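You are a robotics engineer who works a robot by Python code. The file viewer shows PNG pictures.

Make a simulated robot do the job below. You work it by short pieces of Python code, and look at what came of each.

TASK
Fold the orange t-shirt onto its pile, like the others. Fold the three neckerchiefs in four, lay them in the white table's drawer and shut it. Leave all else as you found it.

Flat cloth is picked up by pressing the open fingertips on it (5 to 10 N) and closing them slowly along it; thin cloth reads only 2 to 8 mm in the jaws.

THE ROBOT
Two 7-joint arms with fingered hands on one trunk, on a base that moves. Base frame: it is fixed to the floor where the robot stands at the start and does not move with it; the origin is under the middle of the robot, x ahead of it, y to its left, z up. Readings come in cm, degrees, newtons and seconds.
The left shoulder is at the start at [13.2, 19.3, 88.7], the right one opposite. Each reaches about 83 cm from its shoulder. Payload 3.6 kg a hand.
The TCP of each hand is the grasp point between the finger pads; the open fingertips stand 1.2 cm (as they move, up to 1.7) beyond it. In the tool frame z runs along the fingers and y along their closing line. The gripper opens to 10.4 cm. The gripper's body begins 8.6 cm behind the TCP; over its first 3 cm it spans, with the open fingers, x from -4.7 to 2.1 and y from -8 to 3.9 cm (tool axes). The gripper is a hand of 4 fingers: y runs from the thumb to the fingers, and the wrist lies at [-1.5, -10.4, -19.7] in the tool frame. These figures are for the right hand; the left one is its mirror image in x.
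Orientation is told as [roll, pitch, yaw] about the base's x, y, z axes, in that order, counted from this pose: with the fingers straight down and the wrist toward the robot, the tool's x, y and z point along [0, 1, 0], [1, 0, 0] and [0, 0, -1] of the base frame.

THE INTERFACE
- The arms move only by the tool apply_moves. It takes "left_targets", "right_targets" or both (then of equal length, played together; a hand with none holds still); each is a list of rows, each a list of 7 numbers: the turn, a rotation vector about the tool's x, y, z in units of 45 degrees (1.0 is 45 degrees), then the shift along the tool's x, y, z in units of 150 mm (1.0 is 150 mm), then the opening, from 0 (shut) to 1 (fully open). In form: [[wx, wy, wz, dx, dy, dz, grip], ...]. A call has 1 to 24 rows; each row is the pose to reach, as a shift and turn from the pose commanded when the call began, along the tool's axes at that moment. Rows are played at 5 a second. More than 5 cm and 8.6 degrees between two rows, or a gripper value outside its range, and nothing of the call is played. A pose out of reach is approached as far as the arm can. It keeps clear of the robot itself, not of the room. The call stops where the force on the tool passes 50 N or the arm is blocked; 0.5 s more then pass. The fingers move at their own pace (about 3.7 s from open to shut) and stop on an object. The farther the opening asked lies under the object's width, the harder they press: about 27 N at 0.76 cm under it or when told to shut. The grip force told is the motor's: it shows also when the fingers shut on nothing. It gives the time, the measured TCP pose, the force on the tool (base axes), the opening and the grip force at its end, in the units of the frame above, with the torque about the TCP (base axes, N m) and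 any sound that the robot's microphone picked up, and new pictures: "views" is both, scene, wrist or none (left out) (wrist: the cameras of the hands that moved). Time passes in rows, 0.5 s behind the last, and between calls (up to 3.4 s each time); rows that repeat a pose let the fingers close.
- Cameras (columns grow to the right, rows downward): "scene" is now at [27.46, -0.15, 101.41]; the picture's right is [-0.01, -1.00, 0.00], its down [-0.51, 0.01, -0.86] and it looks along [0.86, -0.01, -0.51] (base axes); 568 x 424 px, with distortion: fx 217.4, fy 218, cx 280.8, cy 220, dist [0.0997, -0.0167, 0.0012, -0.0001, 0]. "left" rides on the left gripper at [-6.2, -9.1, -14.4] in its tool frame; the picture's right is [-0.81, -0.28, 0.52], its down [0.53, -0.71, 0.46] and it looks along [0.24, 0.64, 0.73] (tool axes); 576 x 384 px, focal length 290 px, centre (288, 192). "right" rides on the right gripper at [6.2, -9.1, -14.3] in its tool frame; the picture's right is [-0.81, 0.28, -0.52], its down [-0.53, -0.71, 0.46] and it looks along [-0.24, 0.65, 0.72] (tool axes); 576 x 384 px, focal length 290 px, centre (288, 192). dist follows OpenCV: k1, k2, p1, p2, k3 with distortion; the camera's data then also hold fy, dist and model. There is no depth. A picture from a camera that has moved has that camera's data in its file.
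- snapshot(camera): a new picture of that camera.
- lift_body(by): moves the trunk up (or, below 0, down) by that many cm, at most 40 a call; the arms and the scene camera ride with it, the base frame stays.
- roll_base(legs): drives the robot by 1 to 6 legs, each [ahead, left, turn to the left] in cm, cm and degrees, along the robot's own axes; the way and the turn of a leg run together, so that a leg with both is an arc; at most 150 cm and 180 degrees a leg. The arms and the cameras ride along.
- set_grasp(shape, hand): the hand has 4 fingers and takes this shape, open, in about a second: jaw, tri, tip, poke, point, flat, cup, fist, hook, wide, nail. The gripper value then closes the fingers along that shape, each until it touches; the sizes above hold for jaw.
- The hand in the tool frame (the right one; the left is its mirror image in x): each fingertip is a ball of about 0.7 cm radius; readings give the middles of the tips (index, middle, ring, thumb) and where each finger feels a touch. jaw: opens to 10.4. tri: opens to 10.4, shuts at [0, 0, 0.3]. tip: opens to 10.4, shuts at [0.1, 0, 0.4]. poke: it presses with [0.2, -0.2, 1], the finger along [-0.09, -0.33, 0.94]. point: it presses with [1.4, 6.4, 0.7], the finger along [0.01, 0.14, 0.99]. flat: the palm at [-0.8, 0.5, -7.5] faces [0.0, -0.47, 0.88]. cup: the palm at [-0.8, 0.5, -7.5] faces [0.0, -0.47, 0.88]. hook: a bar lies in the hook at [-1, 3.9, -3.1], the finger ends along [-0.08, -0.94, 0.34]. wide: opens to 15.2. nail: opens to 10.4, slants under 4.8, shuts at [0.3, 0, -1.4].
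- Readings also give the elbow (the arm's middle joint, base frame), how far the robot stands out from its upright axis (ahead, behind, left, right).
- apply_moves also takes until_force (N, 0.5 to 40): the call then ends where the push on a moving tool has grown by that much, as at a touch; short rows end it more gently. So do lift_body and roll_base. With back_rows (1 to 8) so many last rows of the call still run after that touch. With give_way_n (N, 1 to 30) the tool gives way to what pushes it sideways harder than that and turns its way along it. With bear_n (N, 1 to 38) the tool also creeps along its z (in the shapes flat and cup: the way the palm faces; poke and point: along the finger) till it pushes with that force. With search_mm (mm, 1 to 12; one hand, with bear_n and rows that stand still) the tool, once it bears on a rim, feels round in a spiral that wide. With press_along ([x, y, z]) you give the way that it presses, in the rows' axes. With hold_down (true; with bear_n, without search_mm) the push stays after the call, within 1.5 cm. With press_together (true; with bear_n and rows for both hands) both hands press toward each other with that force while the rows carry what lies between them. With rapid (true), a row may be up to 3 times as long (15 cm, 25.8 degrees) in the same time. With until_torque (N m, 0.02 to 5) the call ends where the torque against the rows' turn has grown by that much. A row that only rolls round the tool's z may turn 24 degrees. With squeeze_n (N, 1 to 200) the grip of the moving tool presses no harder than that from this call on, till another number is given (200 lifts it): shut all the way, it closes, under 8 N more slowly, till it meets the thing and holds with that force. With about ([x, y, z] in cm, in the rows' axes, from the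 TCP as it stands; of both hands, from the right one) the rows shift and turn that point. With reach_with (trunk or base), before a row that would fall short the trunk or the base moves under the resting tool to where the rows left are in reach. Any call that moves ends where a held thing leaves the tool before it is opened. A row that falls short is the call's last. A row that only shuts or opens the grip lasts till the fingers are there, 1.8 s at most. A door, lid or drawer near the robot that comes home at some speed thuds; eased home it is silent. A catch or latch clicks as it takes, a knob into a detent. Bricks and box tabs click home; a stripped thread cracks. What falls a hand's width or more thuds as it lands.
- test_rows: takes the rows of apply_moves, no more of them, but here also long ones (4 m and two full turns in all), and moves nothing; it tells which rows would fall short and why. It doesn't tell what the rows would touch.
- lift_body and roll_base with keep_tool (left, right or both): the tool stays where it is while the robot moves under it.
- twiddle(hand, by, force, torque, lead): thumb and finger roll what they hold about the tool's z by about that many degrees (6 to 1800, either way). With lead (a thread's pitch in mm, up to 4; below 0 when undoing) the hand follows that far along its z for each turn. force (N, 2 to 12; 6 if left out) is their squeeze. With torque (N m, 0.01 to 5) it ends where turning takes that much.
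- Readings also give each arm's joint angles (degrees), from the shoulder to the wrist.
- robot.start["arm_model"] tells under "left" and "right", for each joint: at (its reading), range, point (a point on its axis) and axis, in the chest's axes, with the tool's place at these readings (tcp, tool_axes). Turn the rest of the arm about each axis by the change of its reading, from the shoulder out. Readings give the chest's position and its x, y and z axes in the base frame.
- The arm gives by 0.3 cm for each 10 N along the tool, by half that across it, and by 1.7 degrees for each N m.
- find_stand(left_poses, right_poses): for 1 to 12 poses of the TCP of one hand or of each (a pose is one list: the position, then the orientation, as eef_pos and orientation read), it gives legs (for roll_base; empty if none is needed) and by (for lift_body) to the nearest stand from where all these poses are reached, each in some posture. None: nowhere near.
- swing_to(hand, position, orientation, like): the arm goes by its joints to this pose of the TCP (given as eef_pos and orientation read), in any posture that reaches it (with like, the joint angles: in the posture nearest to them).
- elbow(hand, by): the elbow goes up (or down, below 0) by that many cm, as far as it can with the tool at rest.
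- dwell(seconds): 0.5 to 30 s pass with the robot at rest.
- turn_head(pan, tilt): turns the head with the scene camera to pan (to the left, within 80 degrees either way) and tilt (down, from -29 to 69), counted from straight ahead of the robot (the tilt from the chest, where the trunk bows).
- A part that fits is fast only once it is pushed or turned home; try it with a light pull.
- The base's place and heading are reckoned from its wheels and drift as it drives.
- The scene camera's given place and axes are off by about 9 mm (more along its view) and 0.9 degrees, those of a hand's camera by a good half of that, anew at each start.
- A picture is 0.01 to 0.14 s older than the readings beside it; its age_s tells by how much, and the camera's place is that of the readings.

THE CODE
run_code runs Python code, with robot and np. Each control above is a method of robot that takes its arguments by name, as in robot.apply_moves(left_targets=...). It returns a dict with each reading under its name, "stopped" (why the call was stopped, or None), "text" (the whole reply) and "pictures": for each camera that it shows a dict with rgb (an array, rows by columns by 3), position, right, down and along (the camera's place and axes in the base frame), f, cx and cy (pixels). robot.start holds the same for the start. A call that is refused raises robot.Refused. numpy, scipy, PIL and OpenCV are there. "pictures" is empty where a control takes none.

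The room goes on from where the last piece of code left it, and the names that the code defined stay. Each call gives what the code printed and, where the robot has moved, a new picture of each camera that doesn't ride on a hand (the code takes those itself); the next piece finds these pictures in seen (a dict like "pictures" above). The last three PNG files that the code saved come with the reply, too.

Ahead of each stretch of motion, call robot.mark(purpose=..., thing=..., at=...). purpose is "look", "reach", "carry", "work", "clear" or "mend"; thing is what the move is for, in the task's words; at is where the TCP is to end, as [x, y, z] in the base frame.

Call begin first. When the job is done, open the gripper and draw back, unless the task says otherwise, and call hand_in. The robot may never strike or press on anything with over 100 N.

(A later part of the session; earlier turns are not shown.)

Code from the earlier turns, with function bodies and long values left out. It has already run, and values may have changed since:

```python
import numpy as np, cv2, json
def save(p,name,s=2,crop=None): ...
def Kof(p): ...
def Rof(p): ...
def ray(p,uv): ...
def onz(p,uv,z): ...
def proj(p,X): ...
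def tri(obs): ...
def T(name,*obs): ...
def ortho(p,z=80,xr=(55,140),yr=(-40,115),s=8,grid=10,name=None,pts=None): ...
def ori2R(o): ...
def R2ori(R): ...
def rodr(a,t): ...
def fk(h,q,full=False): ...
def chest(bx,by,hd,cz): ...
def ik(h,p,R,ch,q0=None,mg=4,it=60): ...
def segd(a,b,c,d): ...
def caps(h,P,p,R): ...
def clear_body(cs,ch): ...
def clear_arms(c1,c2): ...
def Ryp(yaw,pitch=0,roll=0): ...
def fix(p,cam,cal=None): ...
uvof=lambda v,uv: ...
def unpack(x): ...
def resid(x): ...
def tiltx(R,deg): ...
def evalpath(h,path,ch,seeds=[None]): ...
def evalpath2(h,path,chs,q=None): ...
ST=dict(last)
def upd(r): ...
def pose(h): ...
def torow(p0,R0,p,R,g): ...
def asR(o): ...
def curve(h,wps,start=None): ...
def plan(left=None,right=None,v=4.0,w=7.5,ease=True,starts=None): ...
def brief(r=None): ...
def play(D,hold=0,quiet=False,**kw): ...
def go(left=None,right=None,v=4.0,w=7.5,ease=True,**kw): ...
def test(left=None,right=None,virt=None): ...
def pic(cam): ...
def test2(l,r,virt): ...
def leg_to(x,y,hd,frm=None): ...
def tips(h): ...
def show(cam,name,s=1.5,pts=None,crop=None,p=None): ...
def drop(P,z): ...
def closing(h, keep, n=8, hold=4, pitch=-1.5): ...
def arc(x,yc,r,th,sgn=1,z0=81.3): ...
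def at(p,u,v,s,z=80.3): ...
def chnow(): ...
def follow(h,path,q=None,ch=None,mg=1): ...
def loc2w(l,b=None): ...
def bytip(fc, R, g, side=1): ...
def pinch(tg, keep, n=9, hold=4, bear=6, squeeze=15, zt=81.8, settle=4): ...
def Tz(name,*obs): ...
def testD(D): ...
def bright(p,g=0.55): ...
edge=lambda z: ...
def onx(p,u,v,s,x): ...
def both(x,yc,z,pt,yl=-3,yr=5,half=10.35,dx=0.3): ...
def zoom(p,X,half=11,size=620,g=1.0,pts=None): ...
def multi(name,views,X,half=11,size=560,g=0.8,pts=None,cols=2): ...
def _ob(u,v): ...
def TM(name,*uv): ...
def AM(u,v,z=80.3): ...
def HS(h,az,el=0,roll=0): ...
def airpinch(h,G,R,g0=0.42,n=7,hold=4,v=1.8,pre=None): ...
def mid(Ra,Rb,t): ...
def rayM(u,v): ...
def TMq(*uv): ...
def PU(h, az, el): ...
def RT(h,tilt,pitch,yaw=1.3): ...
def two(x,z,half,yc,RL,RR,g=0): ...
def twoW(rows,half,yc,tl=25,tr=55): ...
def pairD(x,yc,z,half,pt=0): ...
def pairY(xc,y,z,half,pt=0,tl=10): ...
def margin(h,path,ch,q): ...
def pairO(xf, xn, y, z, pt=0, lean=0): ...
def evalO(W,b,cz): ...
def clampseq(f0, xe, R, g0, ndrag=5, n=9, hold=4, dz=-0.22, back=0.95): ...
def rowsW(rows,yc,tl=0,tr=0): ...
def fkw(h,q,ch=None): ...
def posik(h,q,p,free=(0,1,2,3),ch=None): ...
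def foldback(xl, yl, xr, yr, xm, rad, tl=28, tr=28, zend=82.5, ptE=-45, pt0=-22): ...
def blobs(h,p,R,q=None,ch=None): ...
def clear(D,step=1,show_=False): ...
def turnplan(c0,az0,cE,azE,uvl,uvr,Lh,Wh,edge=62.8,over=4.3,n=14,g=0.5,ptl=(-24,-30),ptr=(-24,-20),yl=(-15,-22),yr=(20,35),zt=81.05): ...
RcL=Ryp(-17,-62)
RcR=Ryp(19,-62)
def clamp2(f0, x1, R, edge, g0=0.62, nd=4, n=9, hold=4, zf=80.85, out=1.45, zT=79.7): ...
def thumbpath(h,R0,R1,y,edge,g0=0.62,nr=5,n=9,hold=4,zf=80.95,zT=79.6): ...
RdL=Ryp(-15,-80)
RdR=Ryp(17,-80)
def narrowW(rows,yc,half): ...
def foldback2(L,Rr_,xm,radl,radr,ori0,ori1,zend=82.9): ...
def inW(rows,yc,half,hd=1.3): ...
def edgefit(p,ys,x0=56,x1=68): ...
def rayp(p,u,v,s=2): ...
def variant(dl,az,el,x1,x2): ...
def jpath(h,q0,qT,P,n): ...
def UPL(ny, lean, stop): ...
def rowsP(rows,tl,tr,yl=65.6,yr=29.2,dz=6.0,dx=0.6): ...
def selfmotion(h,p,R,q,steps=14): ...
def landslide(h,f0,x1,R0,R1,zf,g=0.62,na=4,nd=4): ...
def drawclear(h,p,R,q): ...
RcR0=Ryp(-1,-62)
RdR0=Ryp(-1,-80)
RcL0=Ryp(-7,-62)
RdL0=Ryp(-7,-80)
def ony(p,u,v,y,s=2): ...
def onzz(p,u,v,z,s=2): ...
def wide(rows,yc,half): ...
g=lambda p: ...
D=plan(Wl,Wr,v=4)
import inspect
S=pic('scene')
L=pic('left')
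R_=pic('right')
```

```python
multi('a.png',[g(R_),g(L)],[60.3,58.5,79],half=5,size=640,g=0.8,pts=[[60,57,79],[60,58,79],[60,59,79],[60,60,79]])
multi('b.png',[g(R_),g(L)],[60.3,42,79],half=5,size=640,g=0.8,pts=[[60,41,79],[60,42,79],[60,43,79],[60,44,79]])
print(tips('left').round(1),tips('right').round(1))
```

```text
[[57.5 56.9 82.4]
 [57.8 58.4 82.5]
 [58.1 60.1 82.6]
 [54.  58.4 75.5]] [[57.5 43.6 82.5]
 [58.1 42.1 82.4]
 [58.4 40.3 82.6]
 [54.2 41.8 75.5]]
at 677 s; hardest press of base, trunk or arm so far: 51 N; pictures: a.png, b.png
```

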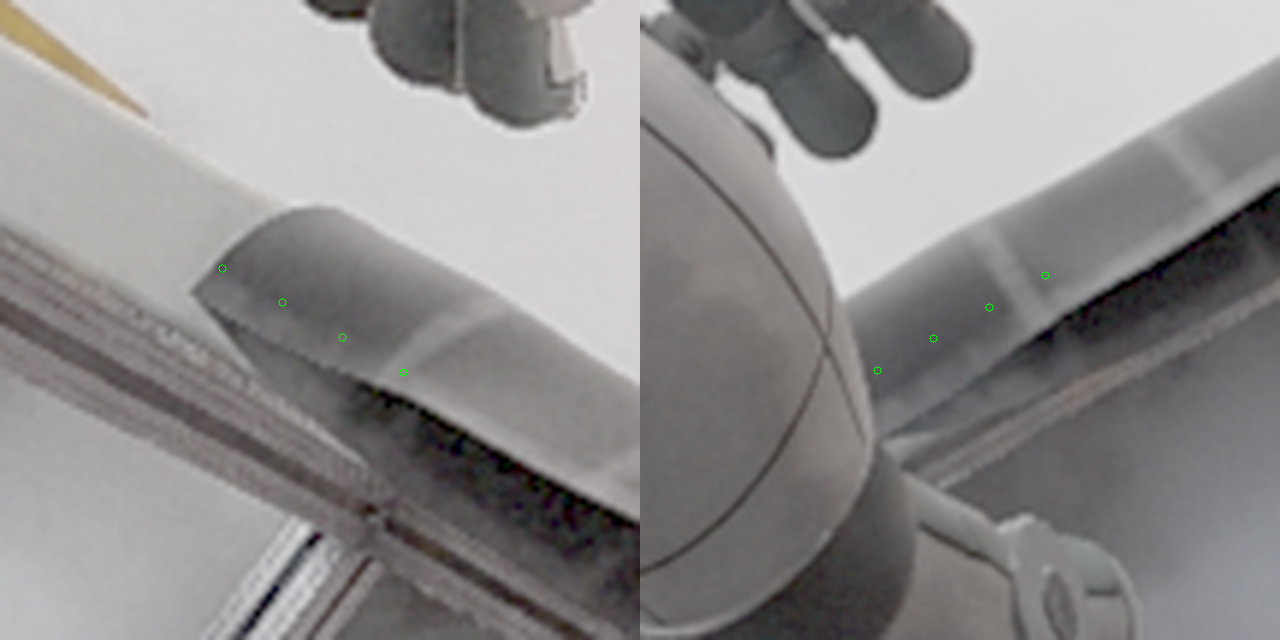

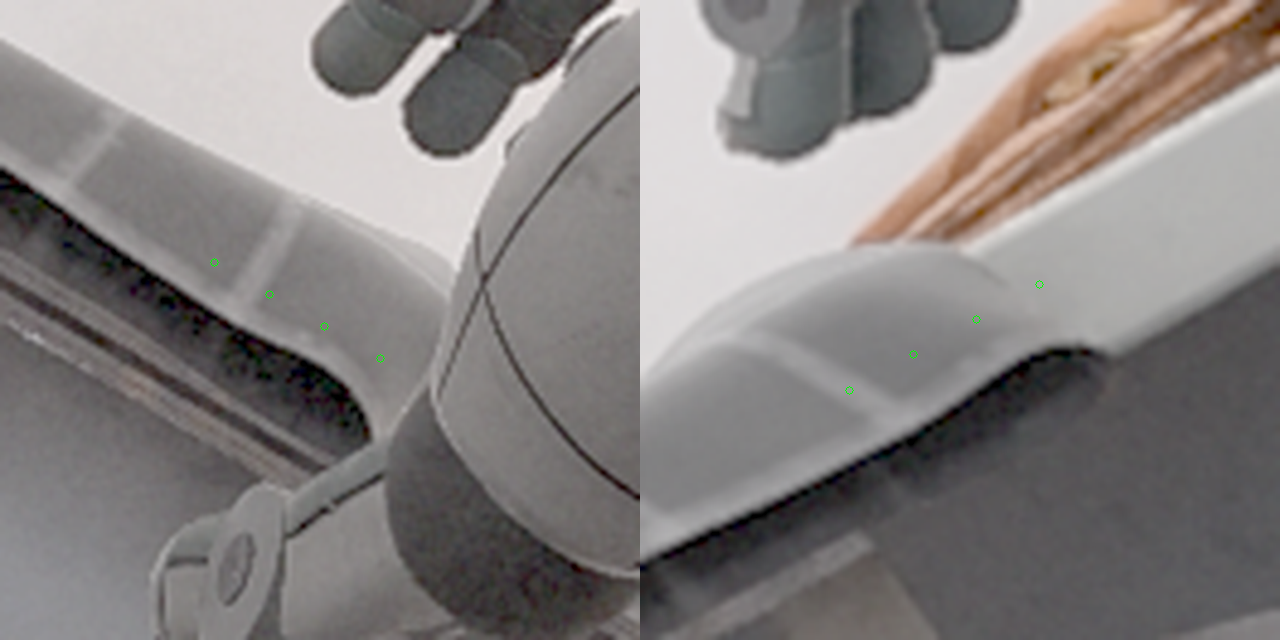

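```python
eL,eR=61.55,61.92;yL,yR=57.5,42.7
R1L=mid(RcL,RdL,.6);R1R=mid(RcR,RdR,.6)
def land(h,f0,R0,R1,zf,g=0.62,na=4):
    p,R_=pose(h);F=p+R_@np.array([0,g*5.2+.72,.4]);seq=[];top=np.array([f0[0],f0[1],zf+1.0])
    for i in range(na):
        t=(i+1)/na;Rm=mid(R0,R1,t*0.7);seq.append((bytip(F+(top-F)*np.array([t,t,t*t]),Rm,g),Rm,g))
    Rm=mid(R0,R1,.9);seq.append((bytip([*f0,zf+0.35],Rm,g),Rm,g));seq.append((bytip([*f0,zf],R1,g),R1,g))
    return seq
D={'left':land('left',(eL+0.9,yL-0.35),RcL,R1L,80.85,na=3),'right':land('right',(eR+0.9,yR+0.4),RcR,R1R,81.0,na=3)}
testD(D)
q=np.array(ST['right_joint angles'])
for x in D['right']+[(bytip([eR-0.35,yR,73.2],RdR,0.62,-1),RdR,.62)]:
    c,q,P=drawclear('right',x[0],x[1],q);print(c,end=' ')
print(clear(D,2))
robot.mark(purpose='reach',thing='grey neckerchief (near corners)',at=D['right'][-1][0].round(1).tolist())
r=play(D)
print(tips('left').round(1),tips('right').round(1))
L=pic('left');R_=pic('right')
show('left','b.png',1.6,p=g(L));show('right','c.png',1.6,p=g(R_))
```

```text
['every row is in reach']
5.2 4.2 3.4 3.1 2.9 3.0 [(np.float64(8.3), 8, 8), (np.float64(7.4), 8, 8), (np.float64(7.0), 8, 8)]
t 678.3 stop: None base [15.41, 47.1, 2.4] chest [20.96, 47.33, 117.77]
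  l [60.96, 57.59, 77.21] [0.3, -72.9, -16.4] F [-1.3, -1.8, 2.7] w 6.45 0.0 q [13.0, 15.4, -22.7, 87.2, 14.5, 42.8, -6.0]
  r [61.35, 42.59, 77.35] [0.8, -72.9, 16.9] F [0.8, -0.7, 0.9] w 6.58 0.0 q [22.8, 25.3, -46.8, 87.3, -130.5, -52.8, 146.2]
   > left joints allow a turn about the tool's z of: [260.0, -40.0]
   > right joints allow a turn about the tool's z of: [80.0, -150.0]
   > hardest press of base, trunk or arm so far: 51 N
   > stops so far: 1
[[62.3 56.6 80.8]
 [62.6 58.2 80.8]
 [62.8 59.9 80.9]
 [60.1 57.8 73.3]] [[62.7 43.7 81.1]
 [63.1 42.  81.1]
 [63.2 40.2 81.2]
 [60.6 42.3 73.4]]
at 679 s; hardest press of base, trunk or arm so far: 51 N; pictures: scene, b.png, c.png
```

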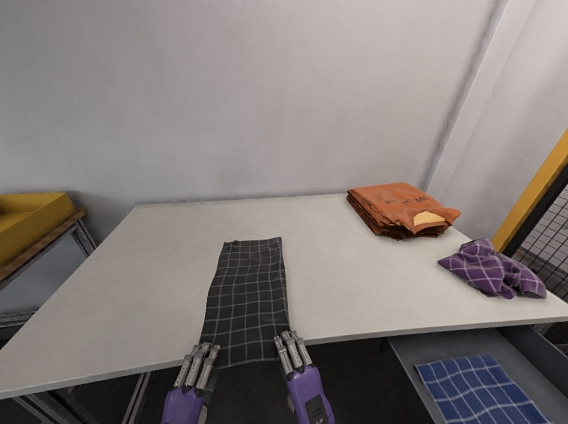

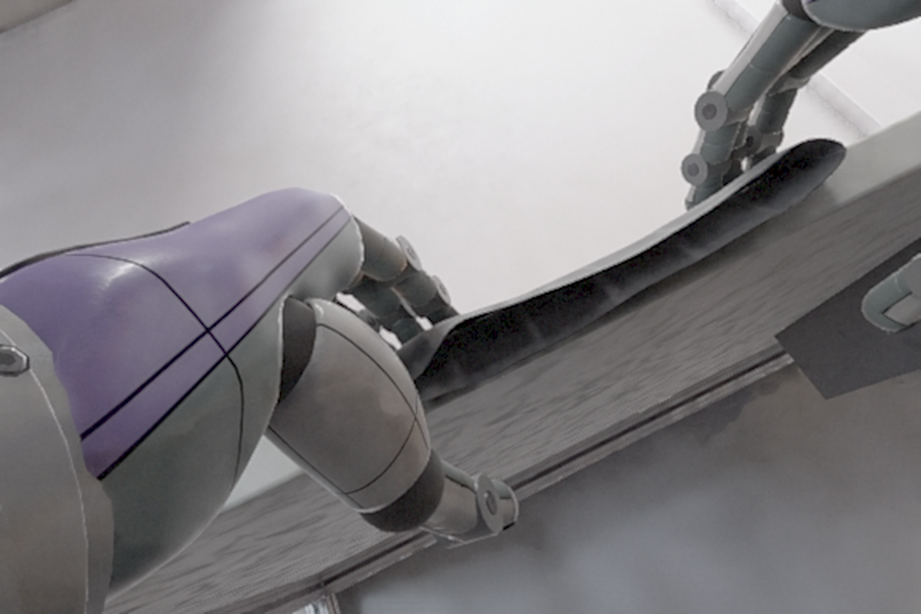

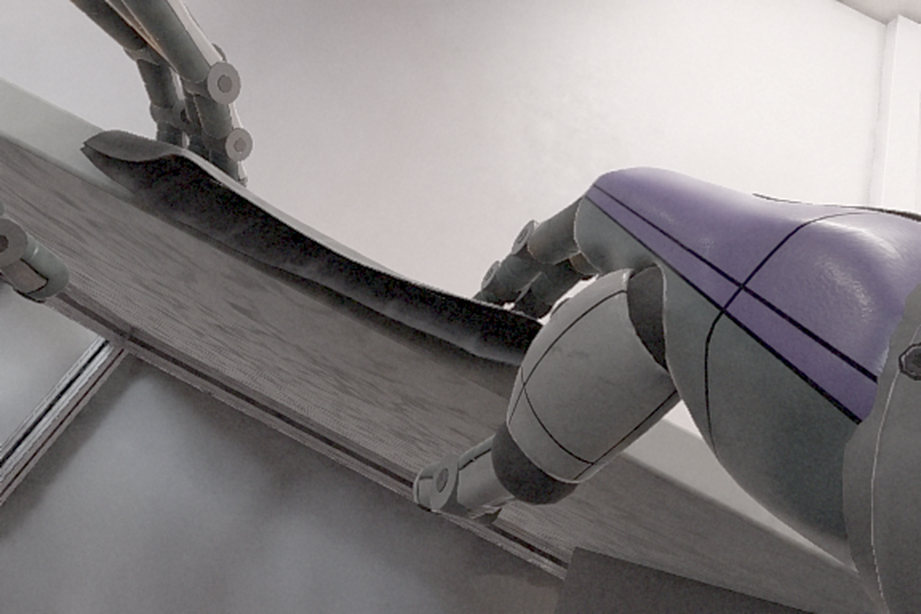

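```python
D={'left':thumbpath('left',R1L,RdL,yL,eL,nr=2,zf=80.8),'right':thumbpath('right',R1R,RdR,yR,eR,nr=2,zf=81.0)}
testD(D)
q=np.array(ST['right_joint angles'])
for x in D['right']:
    c,q,P=drawclear('right',x[0],x[1],q);print(c,end=' ')
robot.mark(purpose='reach',thing='grey neckerchief (near corners)',at=D['right'][-1][0].round(1).tolist())
r=play(D,squeeze_n=14)
print(tips('left').round(1),tips('right').round(1))
L=pic('left');R_=pic('right');S=pic('scene')
show('scene','a.png',3,p=g(S),crop=(160,280,380,424))
show('left','b.png',1.6,p=g(L));show('right','c.png',1.6,p=g(R_))
```

```text
['every row is in reach']
2.8 2.9 2.9 2.9 2.9 2.9 3.0 3.0 3.0 3.1 3.2 3.2 3.2 3.2 3.2 t 682.1 stop: None base [15.41, 47.1, 2.4] chest [20.9, 47.33, 117.79]
  l [60.03, 57.52, 80.41] [0.2, -79.9, -14.8] F [-1.9, -2.2, 4.5] w 0.0 14.3 q [12.0, 15.1, -23.2, 89.1, 15.6, 48.9, -8.5]
  r [60.33, 42.68, 80.42] [-0.8, -79.8, 17.6] F [-0.1, -0.5, 1.1] w 0.0 14.4 q [22.1, 25.0, -46.8, 88.9, -134.4, -58.2, 146.5]
   > left_mean force: [-1.65, -2.0, 3.3]
   > right_mean force: [0.6, -0.95, -0.02]
   > left joints allow a turn about the tool's z of: [250.0, -40.0]
   > right joints allow a turn about the tool's z of: [90.0, -150.0]
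   > hardest press of base, trunk or arm so far: 51 N
   > stops so far: 1
[[60.1 56.3 80.3]
 [60.8 58.5 80.7]
 [60.9 60.2 80.5]
 [60.3 57.4 79.3]] [[60.6 43.5 80.8]
 [61.2 41.9 80.8]
 [61.1 40.1 80.4]
 [60.7 42.7 79.5]]
at 682 s; hardest press of base, trunk or arm so far: 51 N; pictures: scene, a.png, b.png, c.png
```

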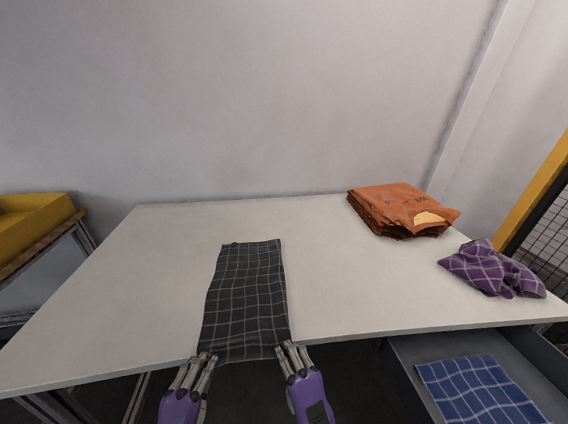

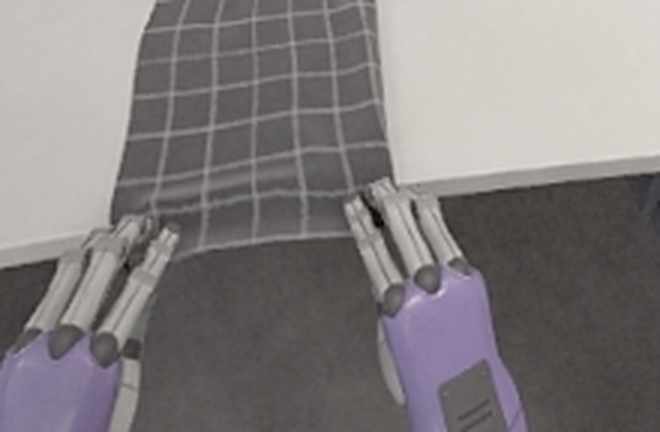

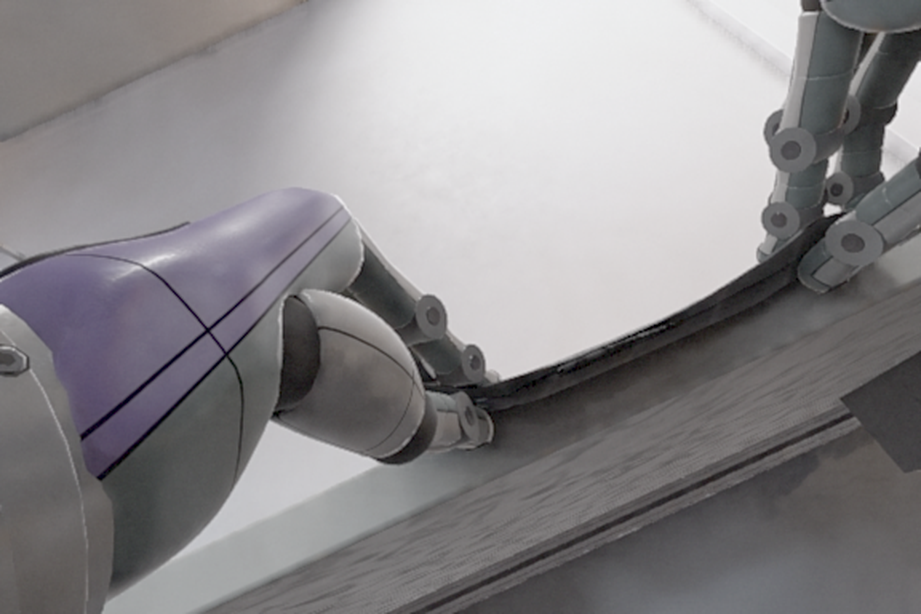

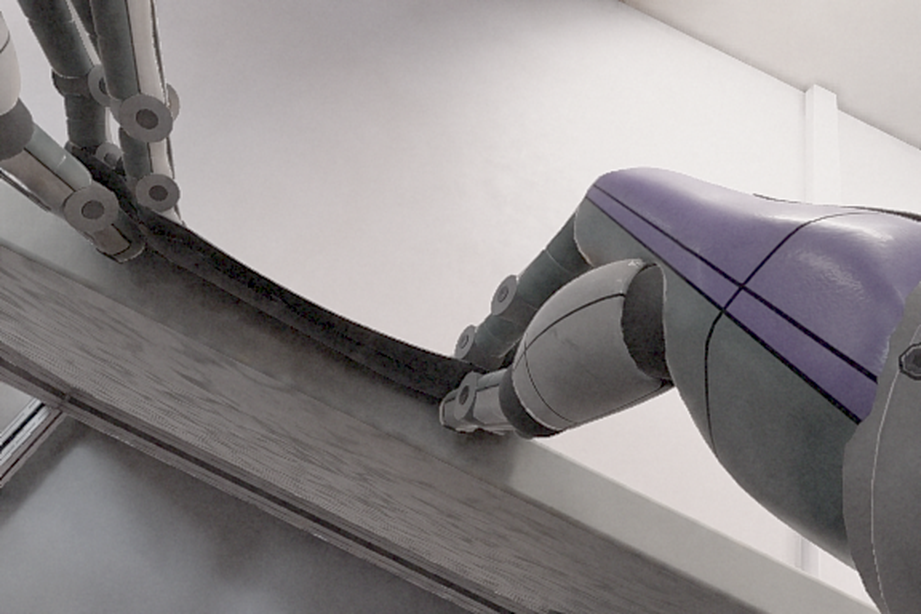

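```python
import linecache,re
Wl,Wr=narrowW([(60.4,82.4,-78,1,17),(66,97,-48,10,16),(66,111,-32,24,12),(62,120.5,-22,36,10),(59.8,119,-16,38,10),(59.8,115.3,-14,36,10)],50.3,7.4)
D=plan(left=Wl,right=Wr,v=3.2,w=8);print(len(D['left']),[float(x[0]) for x in clear(D,2)])
follow('left',Wl);follow('right',Wr)
if testD(D):
    robot.mark(purpose='work',thing='grey neckerchief (second fold)',at=np.round(Wr[-1][0],1).tolist())
    r=play(D)
    S=pic('scene');L=pic('left');R_=pic('right')
    show('scene','a.png',2,p=g(S));show('left','b.png',1.6,p=g(L));show('right','c.png',1.6,p=g(R_))
```

```text
17 [6.8, 9.0, 10.7, 10.5, 10.6, 10.7, 10.8, 10.8, 10.8]
l [60.23 57.48 82.4 ] [ 11.  18. -23.  96.  17.  42.  -8.] e0.0 elb [15. 75. 87.]
l [65.83 57.61 97.  ] [ 25.  14.  -7. 134.  26. -43.   0.] e0.0 elb [23. 74. 86.]
l [ 65.83  57.61 111.  ] [ 62.  15.  -2. 135.  41. -91.  24.] e0.0 elb [41. 75. 93.]
l [ 61.83  57.52 120.5 ] [  83.   12.    4.  130.   56. -112.   44.] e0.0 elb [ 48.  74. 102.]
l [ 59.63  57.47 119.  ] [  82.   15.    3.  132.   62. -114.   52.] e0.0 elb [ 47.  76. 101.]
l [ 59.63  57.47 115.3 ] [  76.   16.    2.  135.   60. -113.   49.] e0.0 elb [46. 76. 99.]
r [60.57 42.68 82.4 ] [  21.   28.  -46.   96. -132.  -52.  145.] e0.0 elb [23. 15. 88.]
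r [66.17 42.81 97.  ] [  23.  -15.    2.  135. -151.   55.  150.] e0.0 elb [23. 36. 87.]
r [ 66.17  42.81 111.  ] [  64.  -22.   12.  136. -163.  108.  171.] e1.1 elb [42. 40. 95.]
r [ 62.17  42.72 120.5 ] [  77.  -22.   15.  134. -163.  114.  171.] e9.2 elb [ 47.  40. 100.]
r [ 59.97  42.67 119.  ] [  71.  -22.   13.  139. -163.  114.  171.] e11.5 elb [45. 40. 97.]
r [ 59.97  42.67 115.3 ] [  65.  -22.   12.  141. -163.  114.  171.] e10.2 elb [43. 40. 95.]
['every row is in reach']
t 687.7 stop: None base [15.41, 47.1, 2.4] chest [20.93, 47.33, 117.77]
  l [59.59, 57.48, 115.36] [-36.3, -14.1, -8.6] F [0.1, -3.9, 1.3] w 0.0 14.4 q [76.6, 33.5, -7.0, 134.6, 68.8, -95.9, 57.7]
  r [60.01, 42.77, 115.23] [36.1, -13.9, 11.3] F [-0.1, 0.6, -0.8] w 0.0 14.3 q [92.6, 53.9, -34.2, 136.7, 70.8, -72.9, 73.6]
   > left joints allow a turn about the tool's z of: [220.0, -160.0]
   > right joints allow a turn about the tool's z of: [110.0, -230.0]
   > hardest press of base, trunk or arm so far: 51 N
   > stops so far: 1
at 688 s; hardest press of base, trunk or arm so far: 51 N; pictures: scene, a.png, b.png, c.png
```

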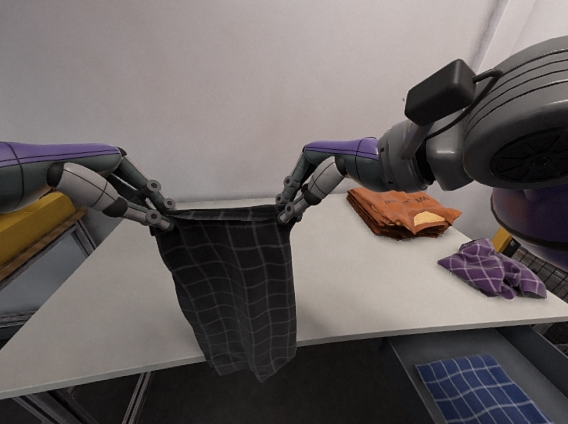

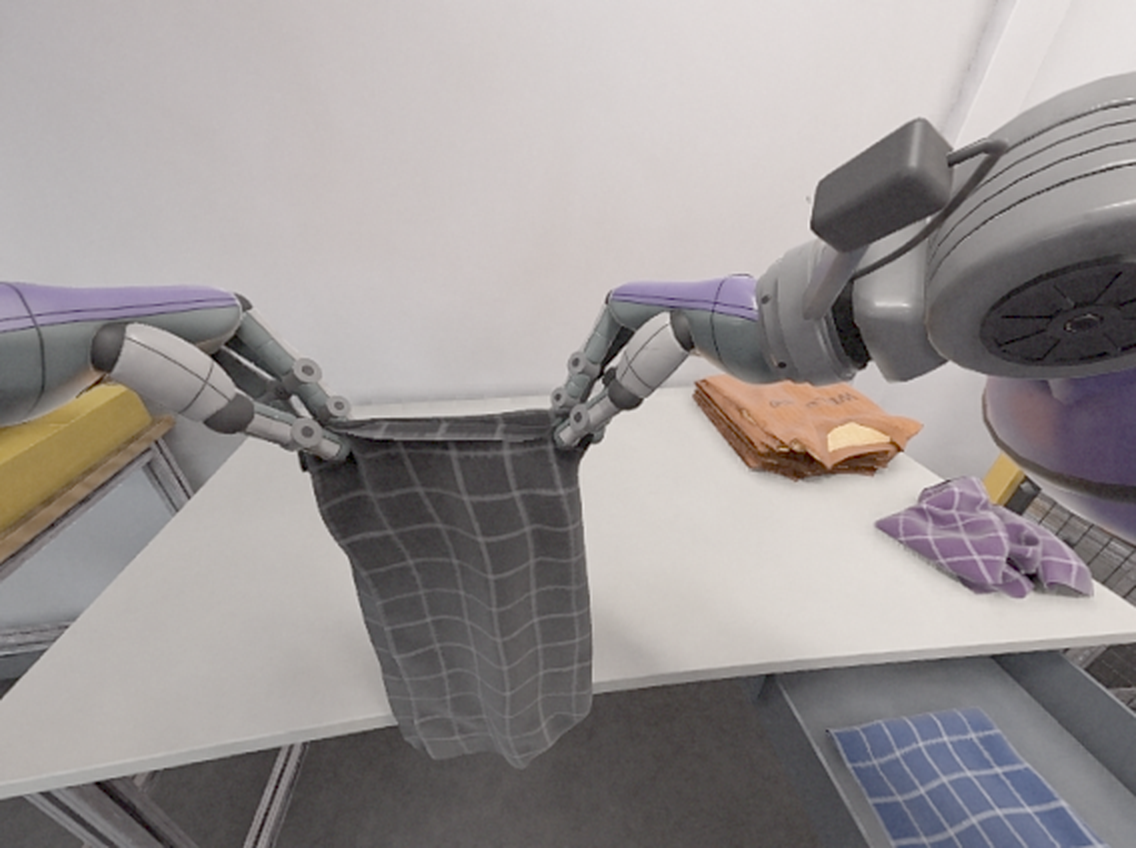

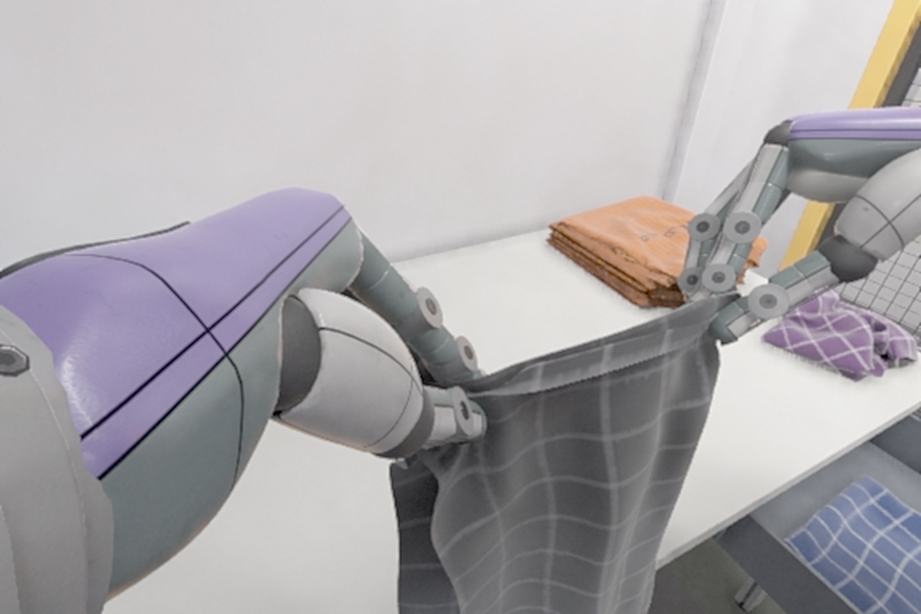

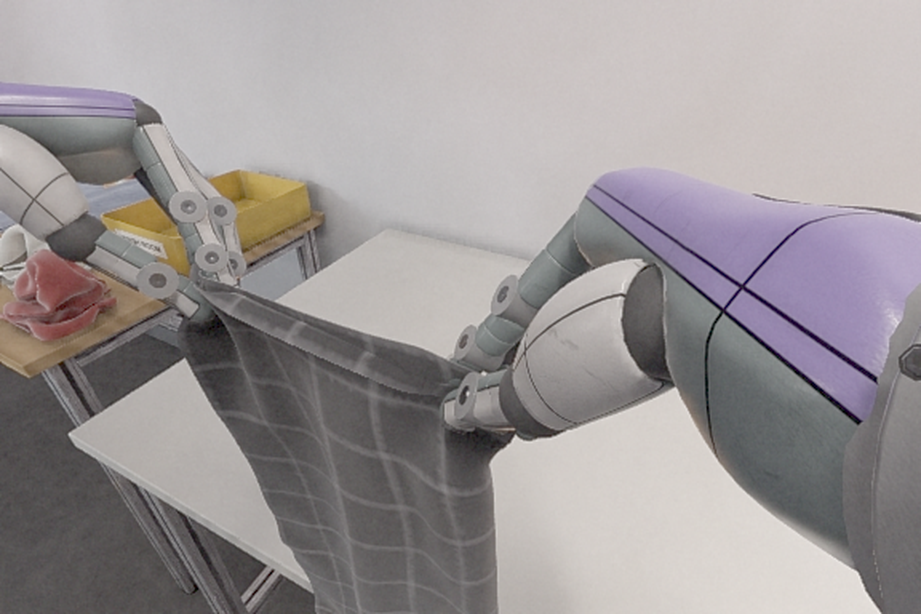

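```python
Wl,Wr=narrowW([(66,108.5,-14,28,10),(75,104,-16,24,10),(82.5,100.7,-18,20,10)],50.3,7.35)
D=plan(left=Wl,right=Wr,v=2.8,w=8)
if testD(D):
    robot.mark(purpose='work',thing='grey neckerchief (second fold)',at=np.round(Wr[-1][0],1).tolist())
    r=play(D,hold=1)
    S=pic('scene');L=pic('left');R_=pic('right')
    show('scene','a.png',4,p=g(S),crop=(140,170,380,410));ortho(g(S),80.3,(52,95),(28,74),16,5,'b.png')
    multi('c.png',[g(L),g(R_)],[72,50,84],half=18,size=750,cols=2,g=0.8)
```

```text
['every row is in reach']
t 692.0 stop: None base [15.41, 47.1, 2.4] chest [20.93, 47.34, 117.77]
  l [82.35, 57.93, 100.57] [-19.8, -17.9, -9.0] F [-0.4, -2.6, 1.0] w 0.0 13.9 q [78.0, 23.0, -27.5, 90.3, 43.3, -66.4, 23.4]
  r [82.74, 43.16, 100.68] [20.1, -18.1, 11.5] F [-0.1, 0.8, -0.8] w 0.0 14.5 q [89.9, 34.2, -51.8, 92.0, 47.9, -54.7, 42.8]
   > left joints allow a turn about the tool's z of: [80.0, -130.0]
   > right joints allow a turn about the tool's z of: [130.0, -90.0]
   > hardest press of base, trunk or arm so far: 51 N
   > stops so far: 1
at 692 s; hardest press of base, trunk or arm so far: 51 N; pictures: scene, a.png, b.png, c.png
```

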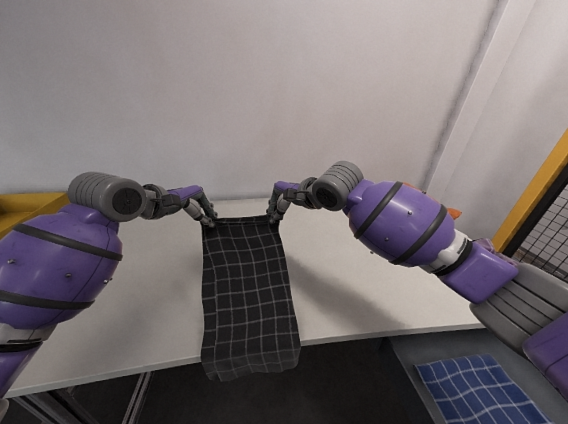

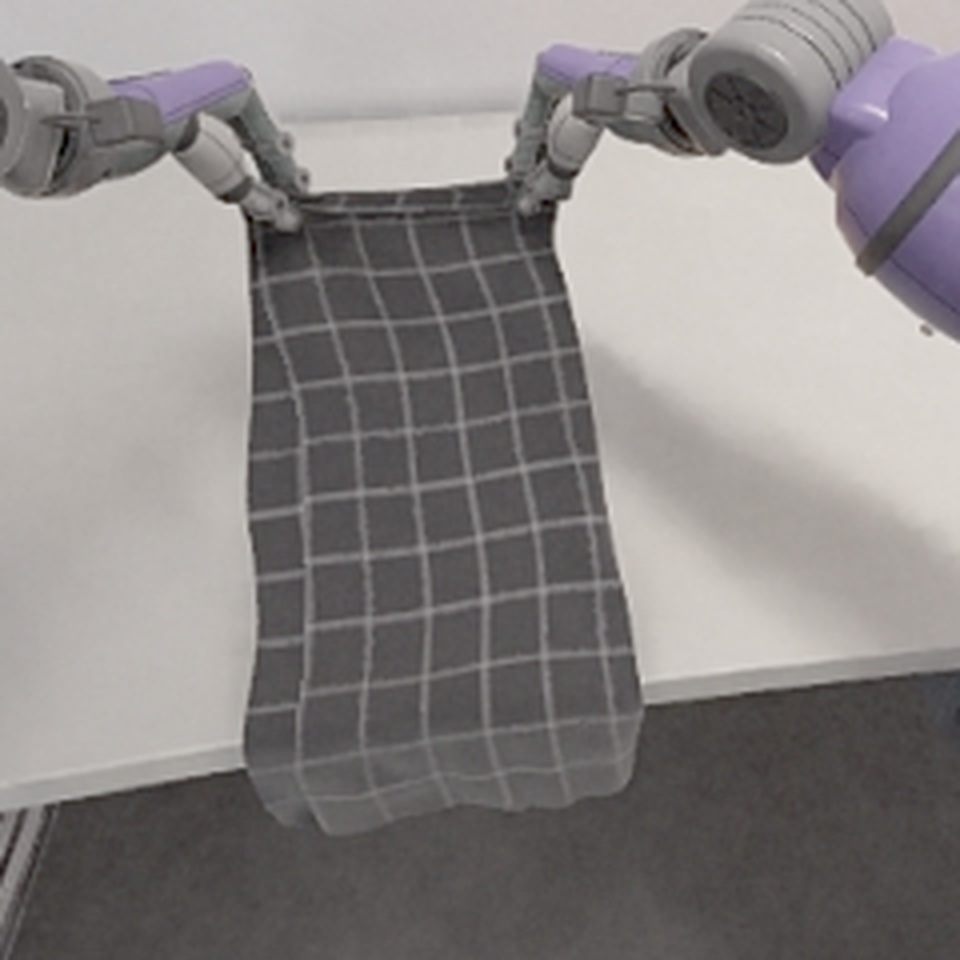

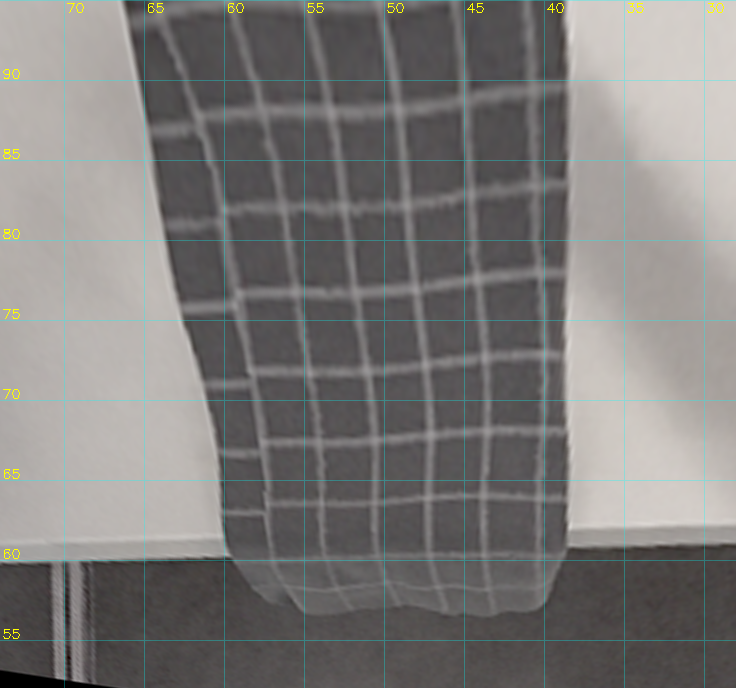

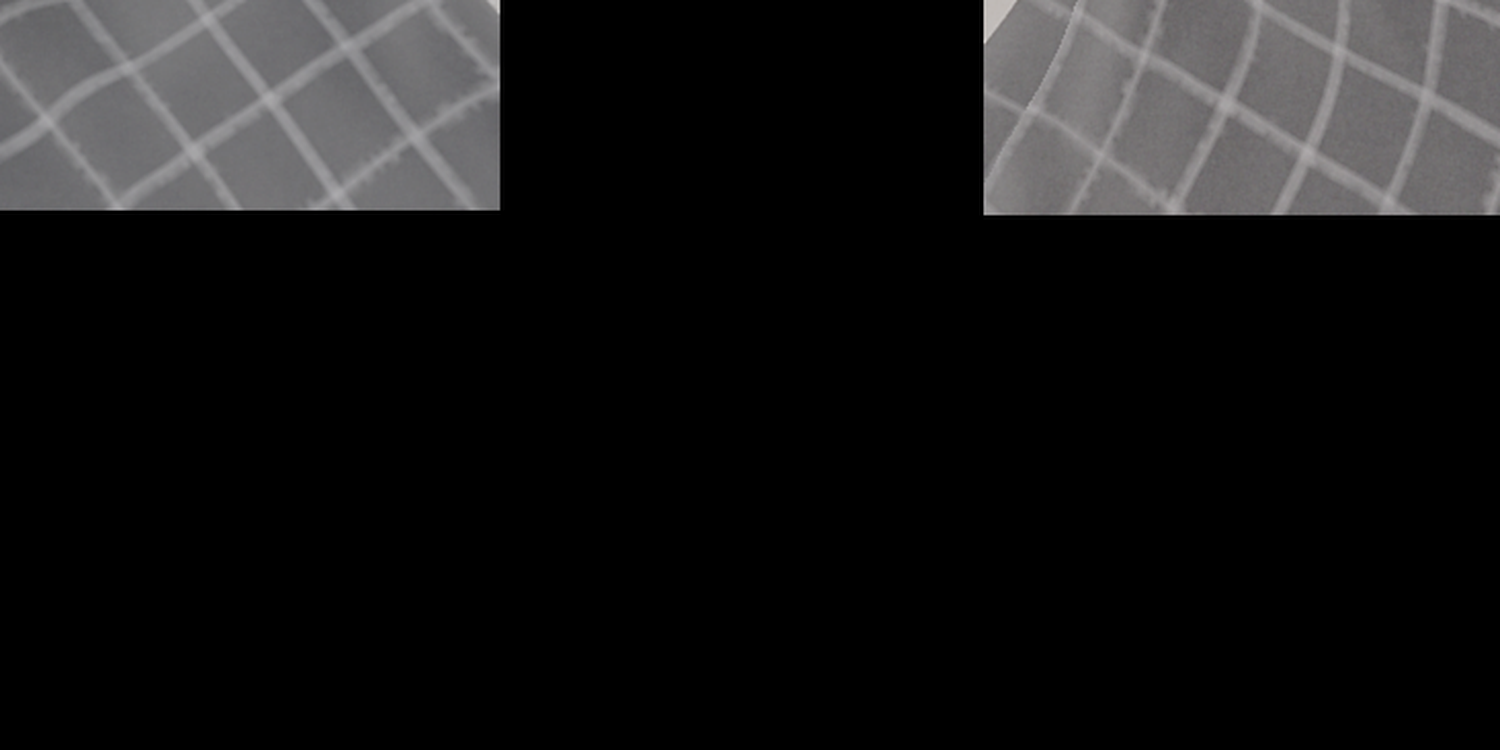

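```python
Wl,Wr=narrowW([(87.2,100.2,-20,20,10)],49.7,7.35)
D=plan(left=Wl,right=Wr,v=1.6,w=8)
if testD(D):
    robot.mark(purpose='work',thing='grey neckerchief (second fold)',at=np.round(Wr[-1][0],1).tolist())
    r=play(D,hold=1)
    S=pic('scene');L=pic('left');R_=pic('right')
    show('scene','a.png',4,p=g(S),crop=(140,170,380,410));ortho(g(S),80.3,(52,95),(28,74),16,5,'b.png')
```

```text
['every row is in reach']
t 694.0 stop: None base [15.41, 47.1, 2.4] chest [20.97, 47.32, 117.72]
  l [87.11, 57.43, 100.19] [-19.7, -19.8, -8.6] F [-0.2, -2.1, 0.7] w 0.0 14.4 q [83.0, 18.4, -28.5, 76.6, 43.3, -59.6, 17.3]
  r [87.41, 42.79, 100.26] [19.7, -19.8, 11.3] F [0.8, 0.1, -0.6] w 0.0 13.9 q [93.3, 29.9, -53.5, 78.8, 50.9, -48.4, 35.3]
   > left joints allow a turn about the tool's z of: [60.0, -100.0]
   > right joints allow a turn about the tool's z of: [100.0, -70.0]
   > hardest press of base, trunk or arm so far: 51 N
   > stops so far: 1
at 694 s; hardest press of base, trunk or arm so far: 51 N; pictures: scene, a.png, b.png
```

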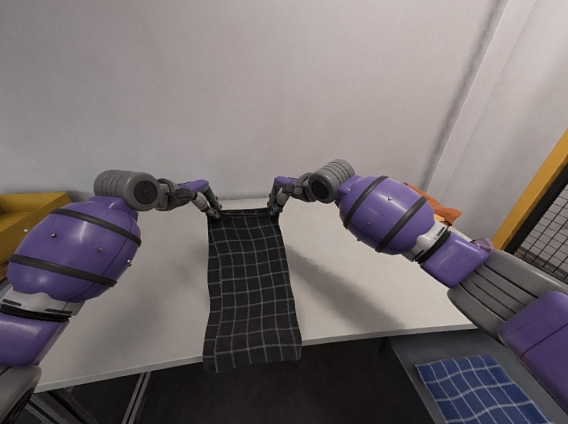

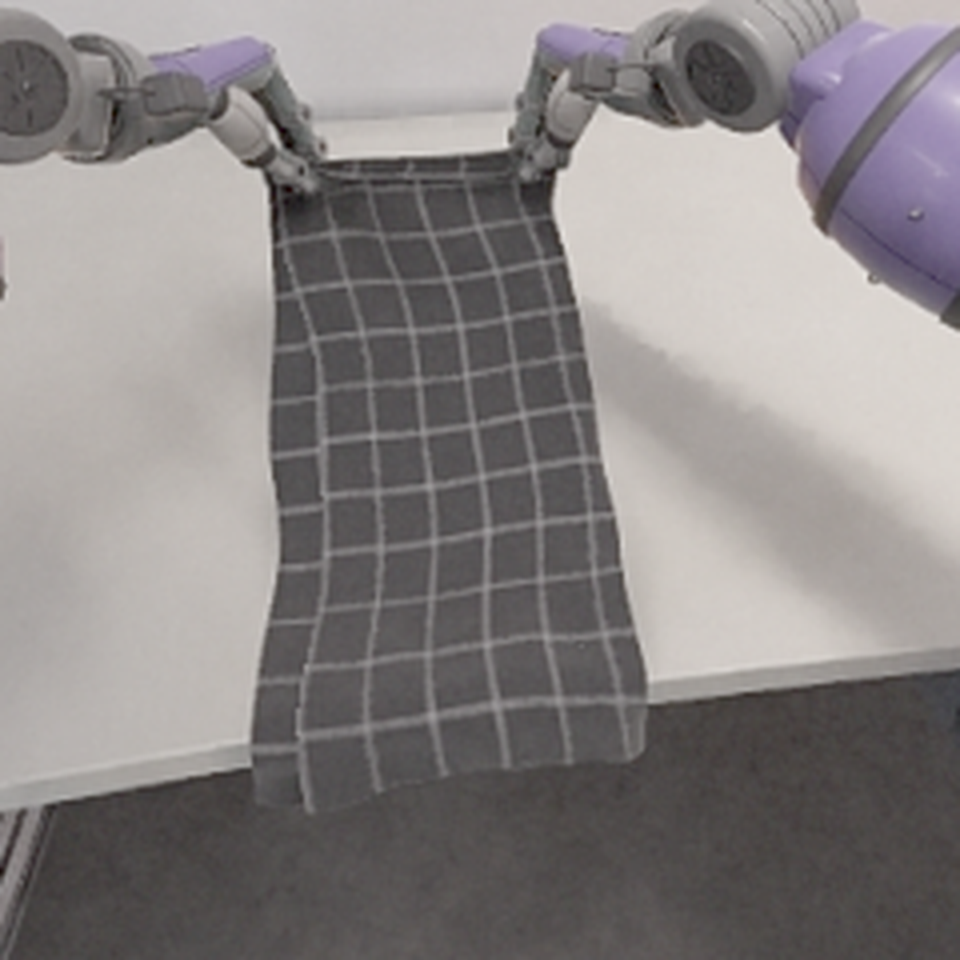

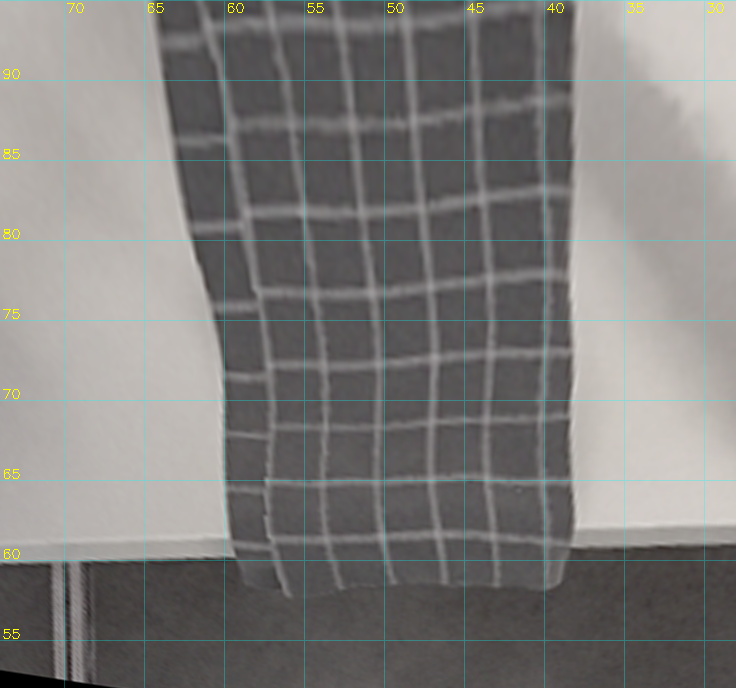

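```python
Wl,Wr=foldback2((59.9,56.1),(60.1,41.4),78.3,16.6,16.6,(-22,20,10),(-60,6,14),zend=82.4)
for W in(Wl,Wr): print([np.round(w[0],1).tolist() for w in W])
D=plan(left=Wl,right=Wr,v=2.5,w=8);print(len(D['left']),[float(x[0]) for x in clear(D,2)])
q=np.array(ST['right_joint angles'])
for x in D['right']:
    c,q,P=drawclear('right',x[0],x[1],q);print(c,end=' ')
print(q.round(0))
follow('left',Wl);follow('right',Wr);testD(D)
```

```text
[[81.5, 57.2, 97.3], [75.1, 56.9, 97.3], [68.5, 56.4, 95.1], [63.4, 56.1, 90.8], [60.7, 56.1, 85.9], [59.9, 56.1, 82.4]]
[[81.5, 42.5, 97.3], [75.1, 42.3, 97.3], [68.7, 41.7, 95.1], [63.6, 41.4, 90.8], [60.9, 41.4, 85.9], [60.1, 41.4, 82.4]]
16 [10.5, 10.5, 10.5, 10.5, 10.5, 10.3, 9.4, 8.6]
24.3 23.0 22.0 20.8 19.7 18.6 17.1 15.5 14.0 12.5 11.2 9.9 8.1 6.9 5.9 5.2 [  13.   32.  -36.  114. -105.  -29.  123.]
l [81.5  57.16 97.35] [ 71.  24. -27.  95.  39. -59.  24.] e0.0 elb [43. 79. 97.]
l [75.1  56.92 97.35] [ 60.  28. -26. 113.  32. -60.  30.] e0.0 elb [38. 81. 94.]
l [68.55 56.41 95.08] [ 41.  31. -24. 129.  15. -51.  34.] e0.0 elb [30. 82. 91.]
l [63.41 56.1  90.76] [ 19.  27. -21. 131.  -5. -29.  33.] e0.0 elb [20. 80. 88.]
l [60.7  56.1  85.85] [  6.  16. -16. 122. -19.  -3.  31.] e0.0 elb [13. 74. 88.]
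l [59.9 56.1 82.4] [  3.   9. -12. 113. -22.  11.  28.] e0.0 elb [11. 71. 88.]
r [81.46 42.51 97.35] [ 83.  38. -53.  97.  40. -48.  47.] e0.0 elb [ 47.  12. 103.]
r [75.14 42.26 97.35] [ 75.  44. -50. 116.  28. -51.  57.] e0.0 elb [ 43.   9. 102.]
r [68.66 41.72 95.08] [ 57.  49. -48. 130.   1. -49.  67.] e0.0 elb [37.  7. 98.]
r [63.58 41.4  90.76] [ 33.  46. -43. 133. -34. -40.  77.] e0.0 elb [29.  7. 94.]
r [60.9  41.4  85.85] [ 15.  35. -35. 123. -77. -26. 100.] e0.0 elb [20. 11. 90.]
r [60.1 41.4 82.4] [  14.   33.  -37.  114. -104.  -30.  123.] e0.0 elb [20. 12. 90.]
['every row is in reach']
at 695 s; hardest press of base, trunk or arm so far: 51 N; pictures: scene
```

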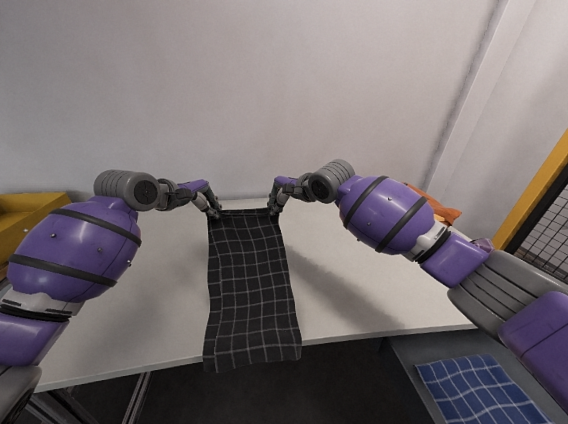

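```python
robot.mark(purpose='work',thing='grey neckerchief (second fold)',at=np.round(Wr[-1][0],1).tolist())
r=play(D,hold=1)
S=pic('scene');L=pic('left');R_=pic('right')
ortho(g(S),80.6,(52,88),(32,68),20,5,'a.png')
show('left','b.png',1.6,p=g(L));show('right','c.png',1.6,p=g(R_))
```

```text
t 698.5 stop: None base [15.41, 47.1, 2.4] chest [20.96, 47.32, 117.78]
  l [59.91, 56.06, 82.35] [-6.5, -60.4, -12.3] F [-1.1, -3.0, 2.0] w 0.0 14.4 q [3.3, 9.9, -13.1, 112.7, -16.3, 12.0, 22.9]
  r [60.12, 41.49, 82.28] [6.7, -60.1, 14.8] F [1.0, 0.6, -0.4] w 0.0 13.8 q [12.6, 31.2, -35.2, 113.4, -107.3, -28.1, 125.6]
   > left joints allow a turn about the tool's z of: [90.0, -10.0]
   > right joints allow a turn about the tool's z of: [60.0, -270.0]
   > hardest press of base, trunk or arm so far: 51 N
   > stops so far: 1
at 699 s; hardest press of base, trunk or arm so far: 51 N; pictures: scene, a.png, b.png, c.png
```

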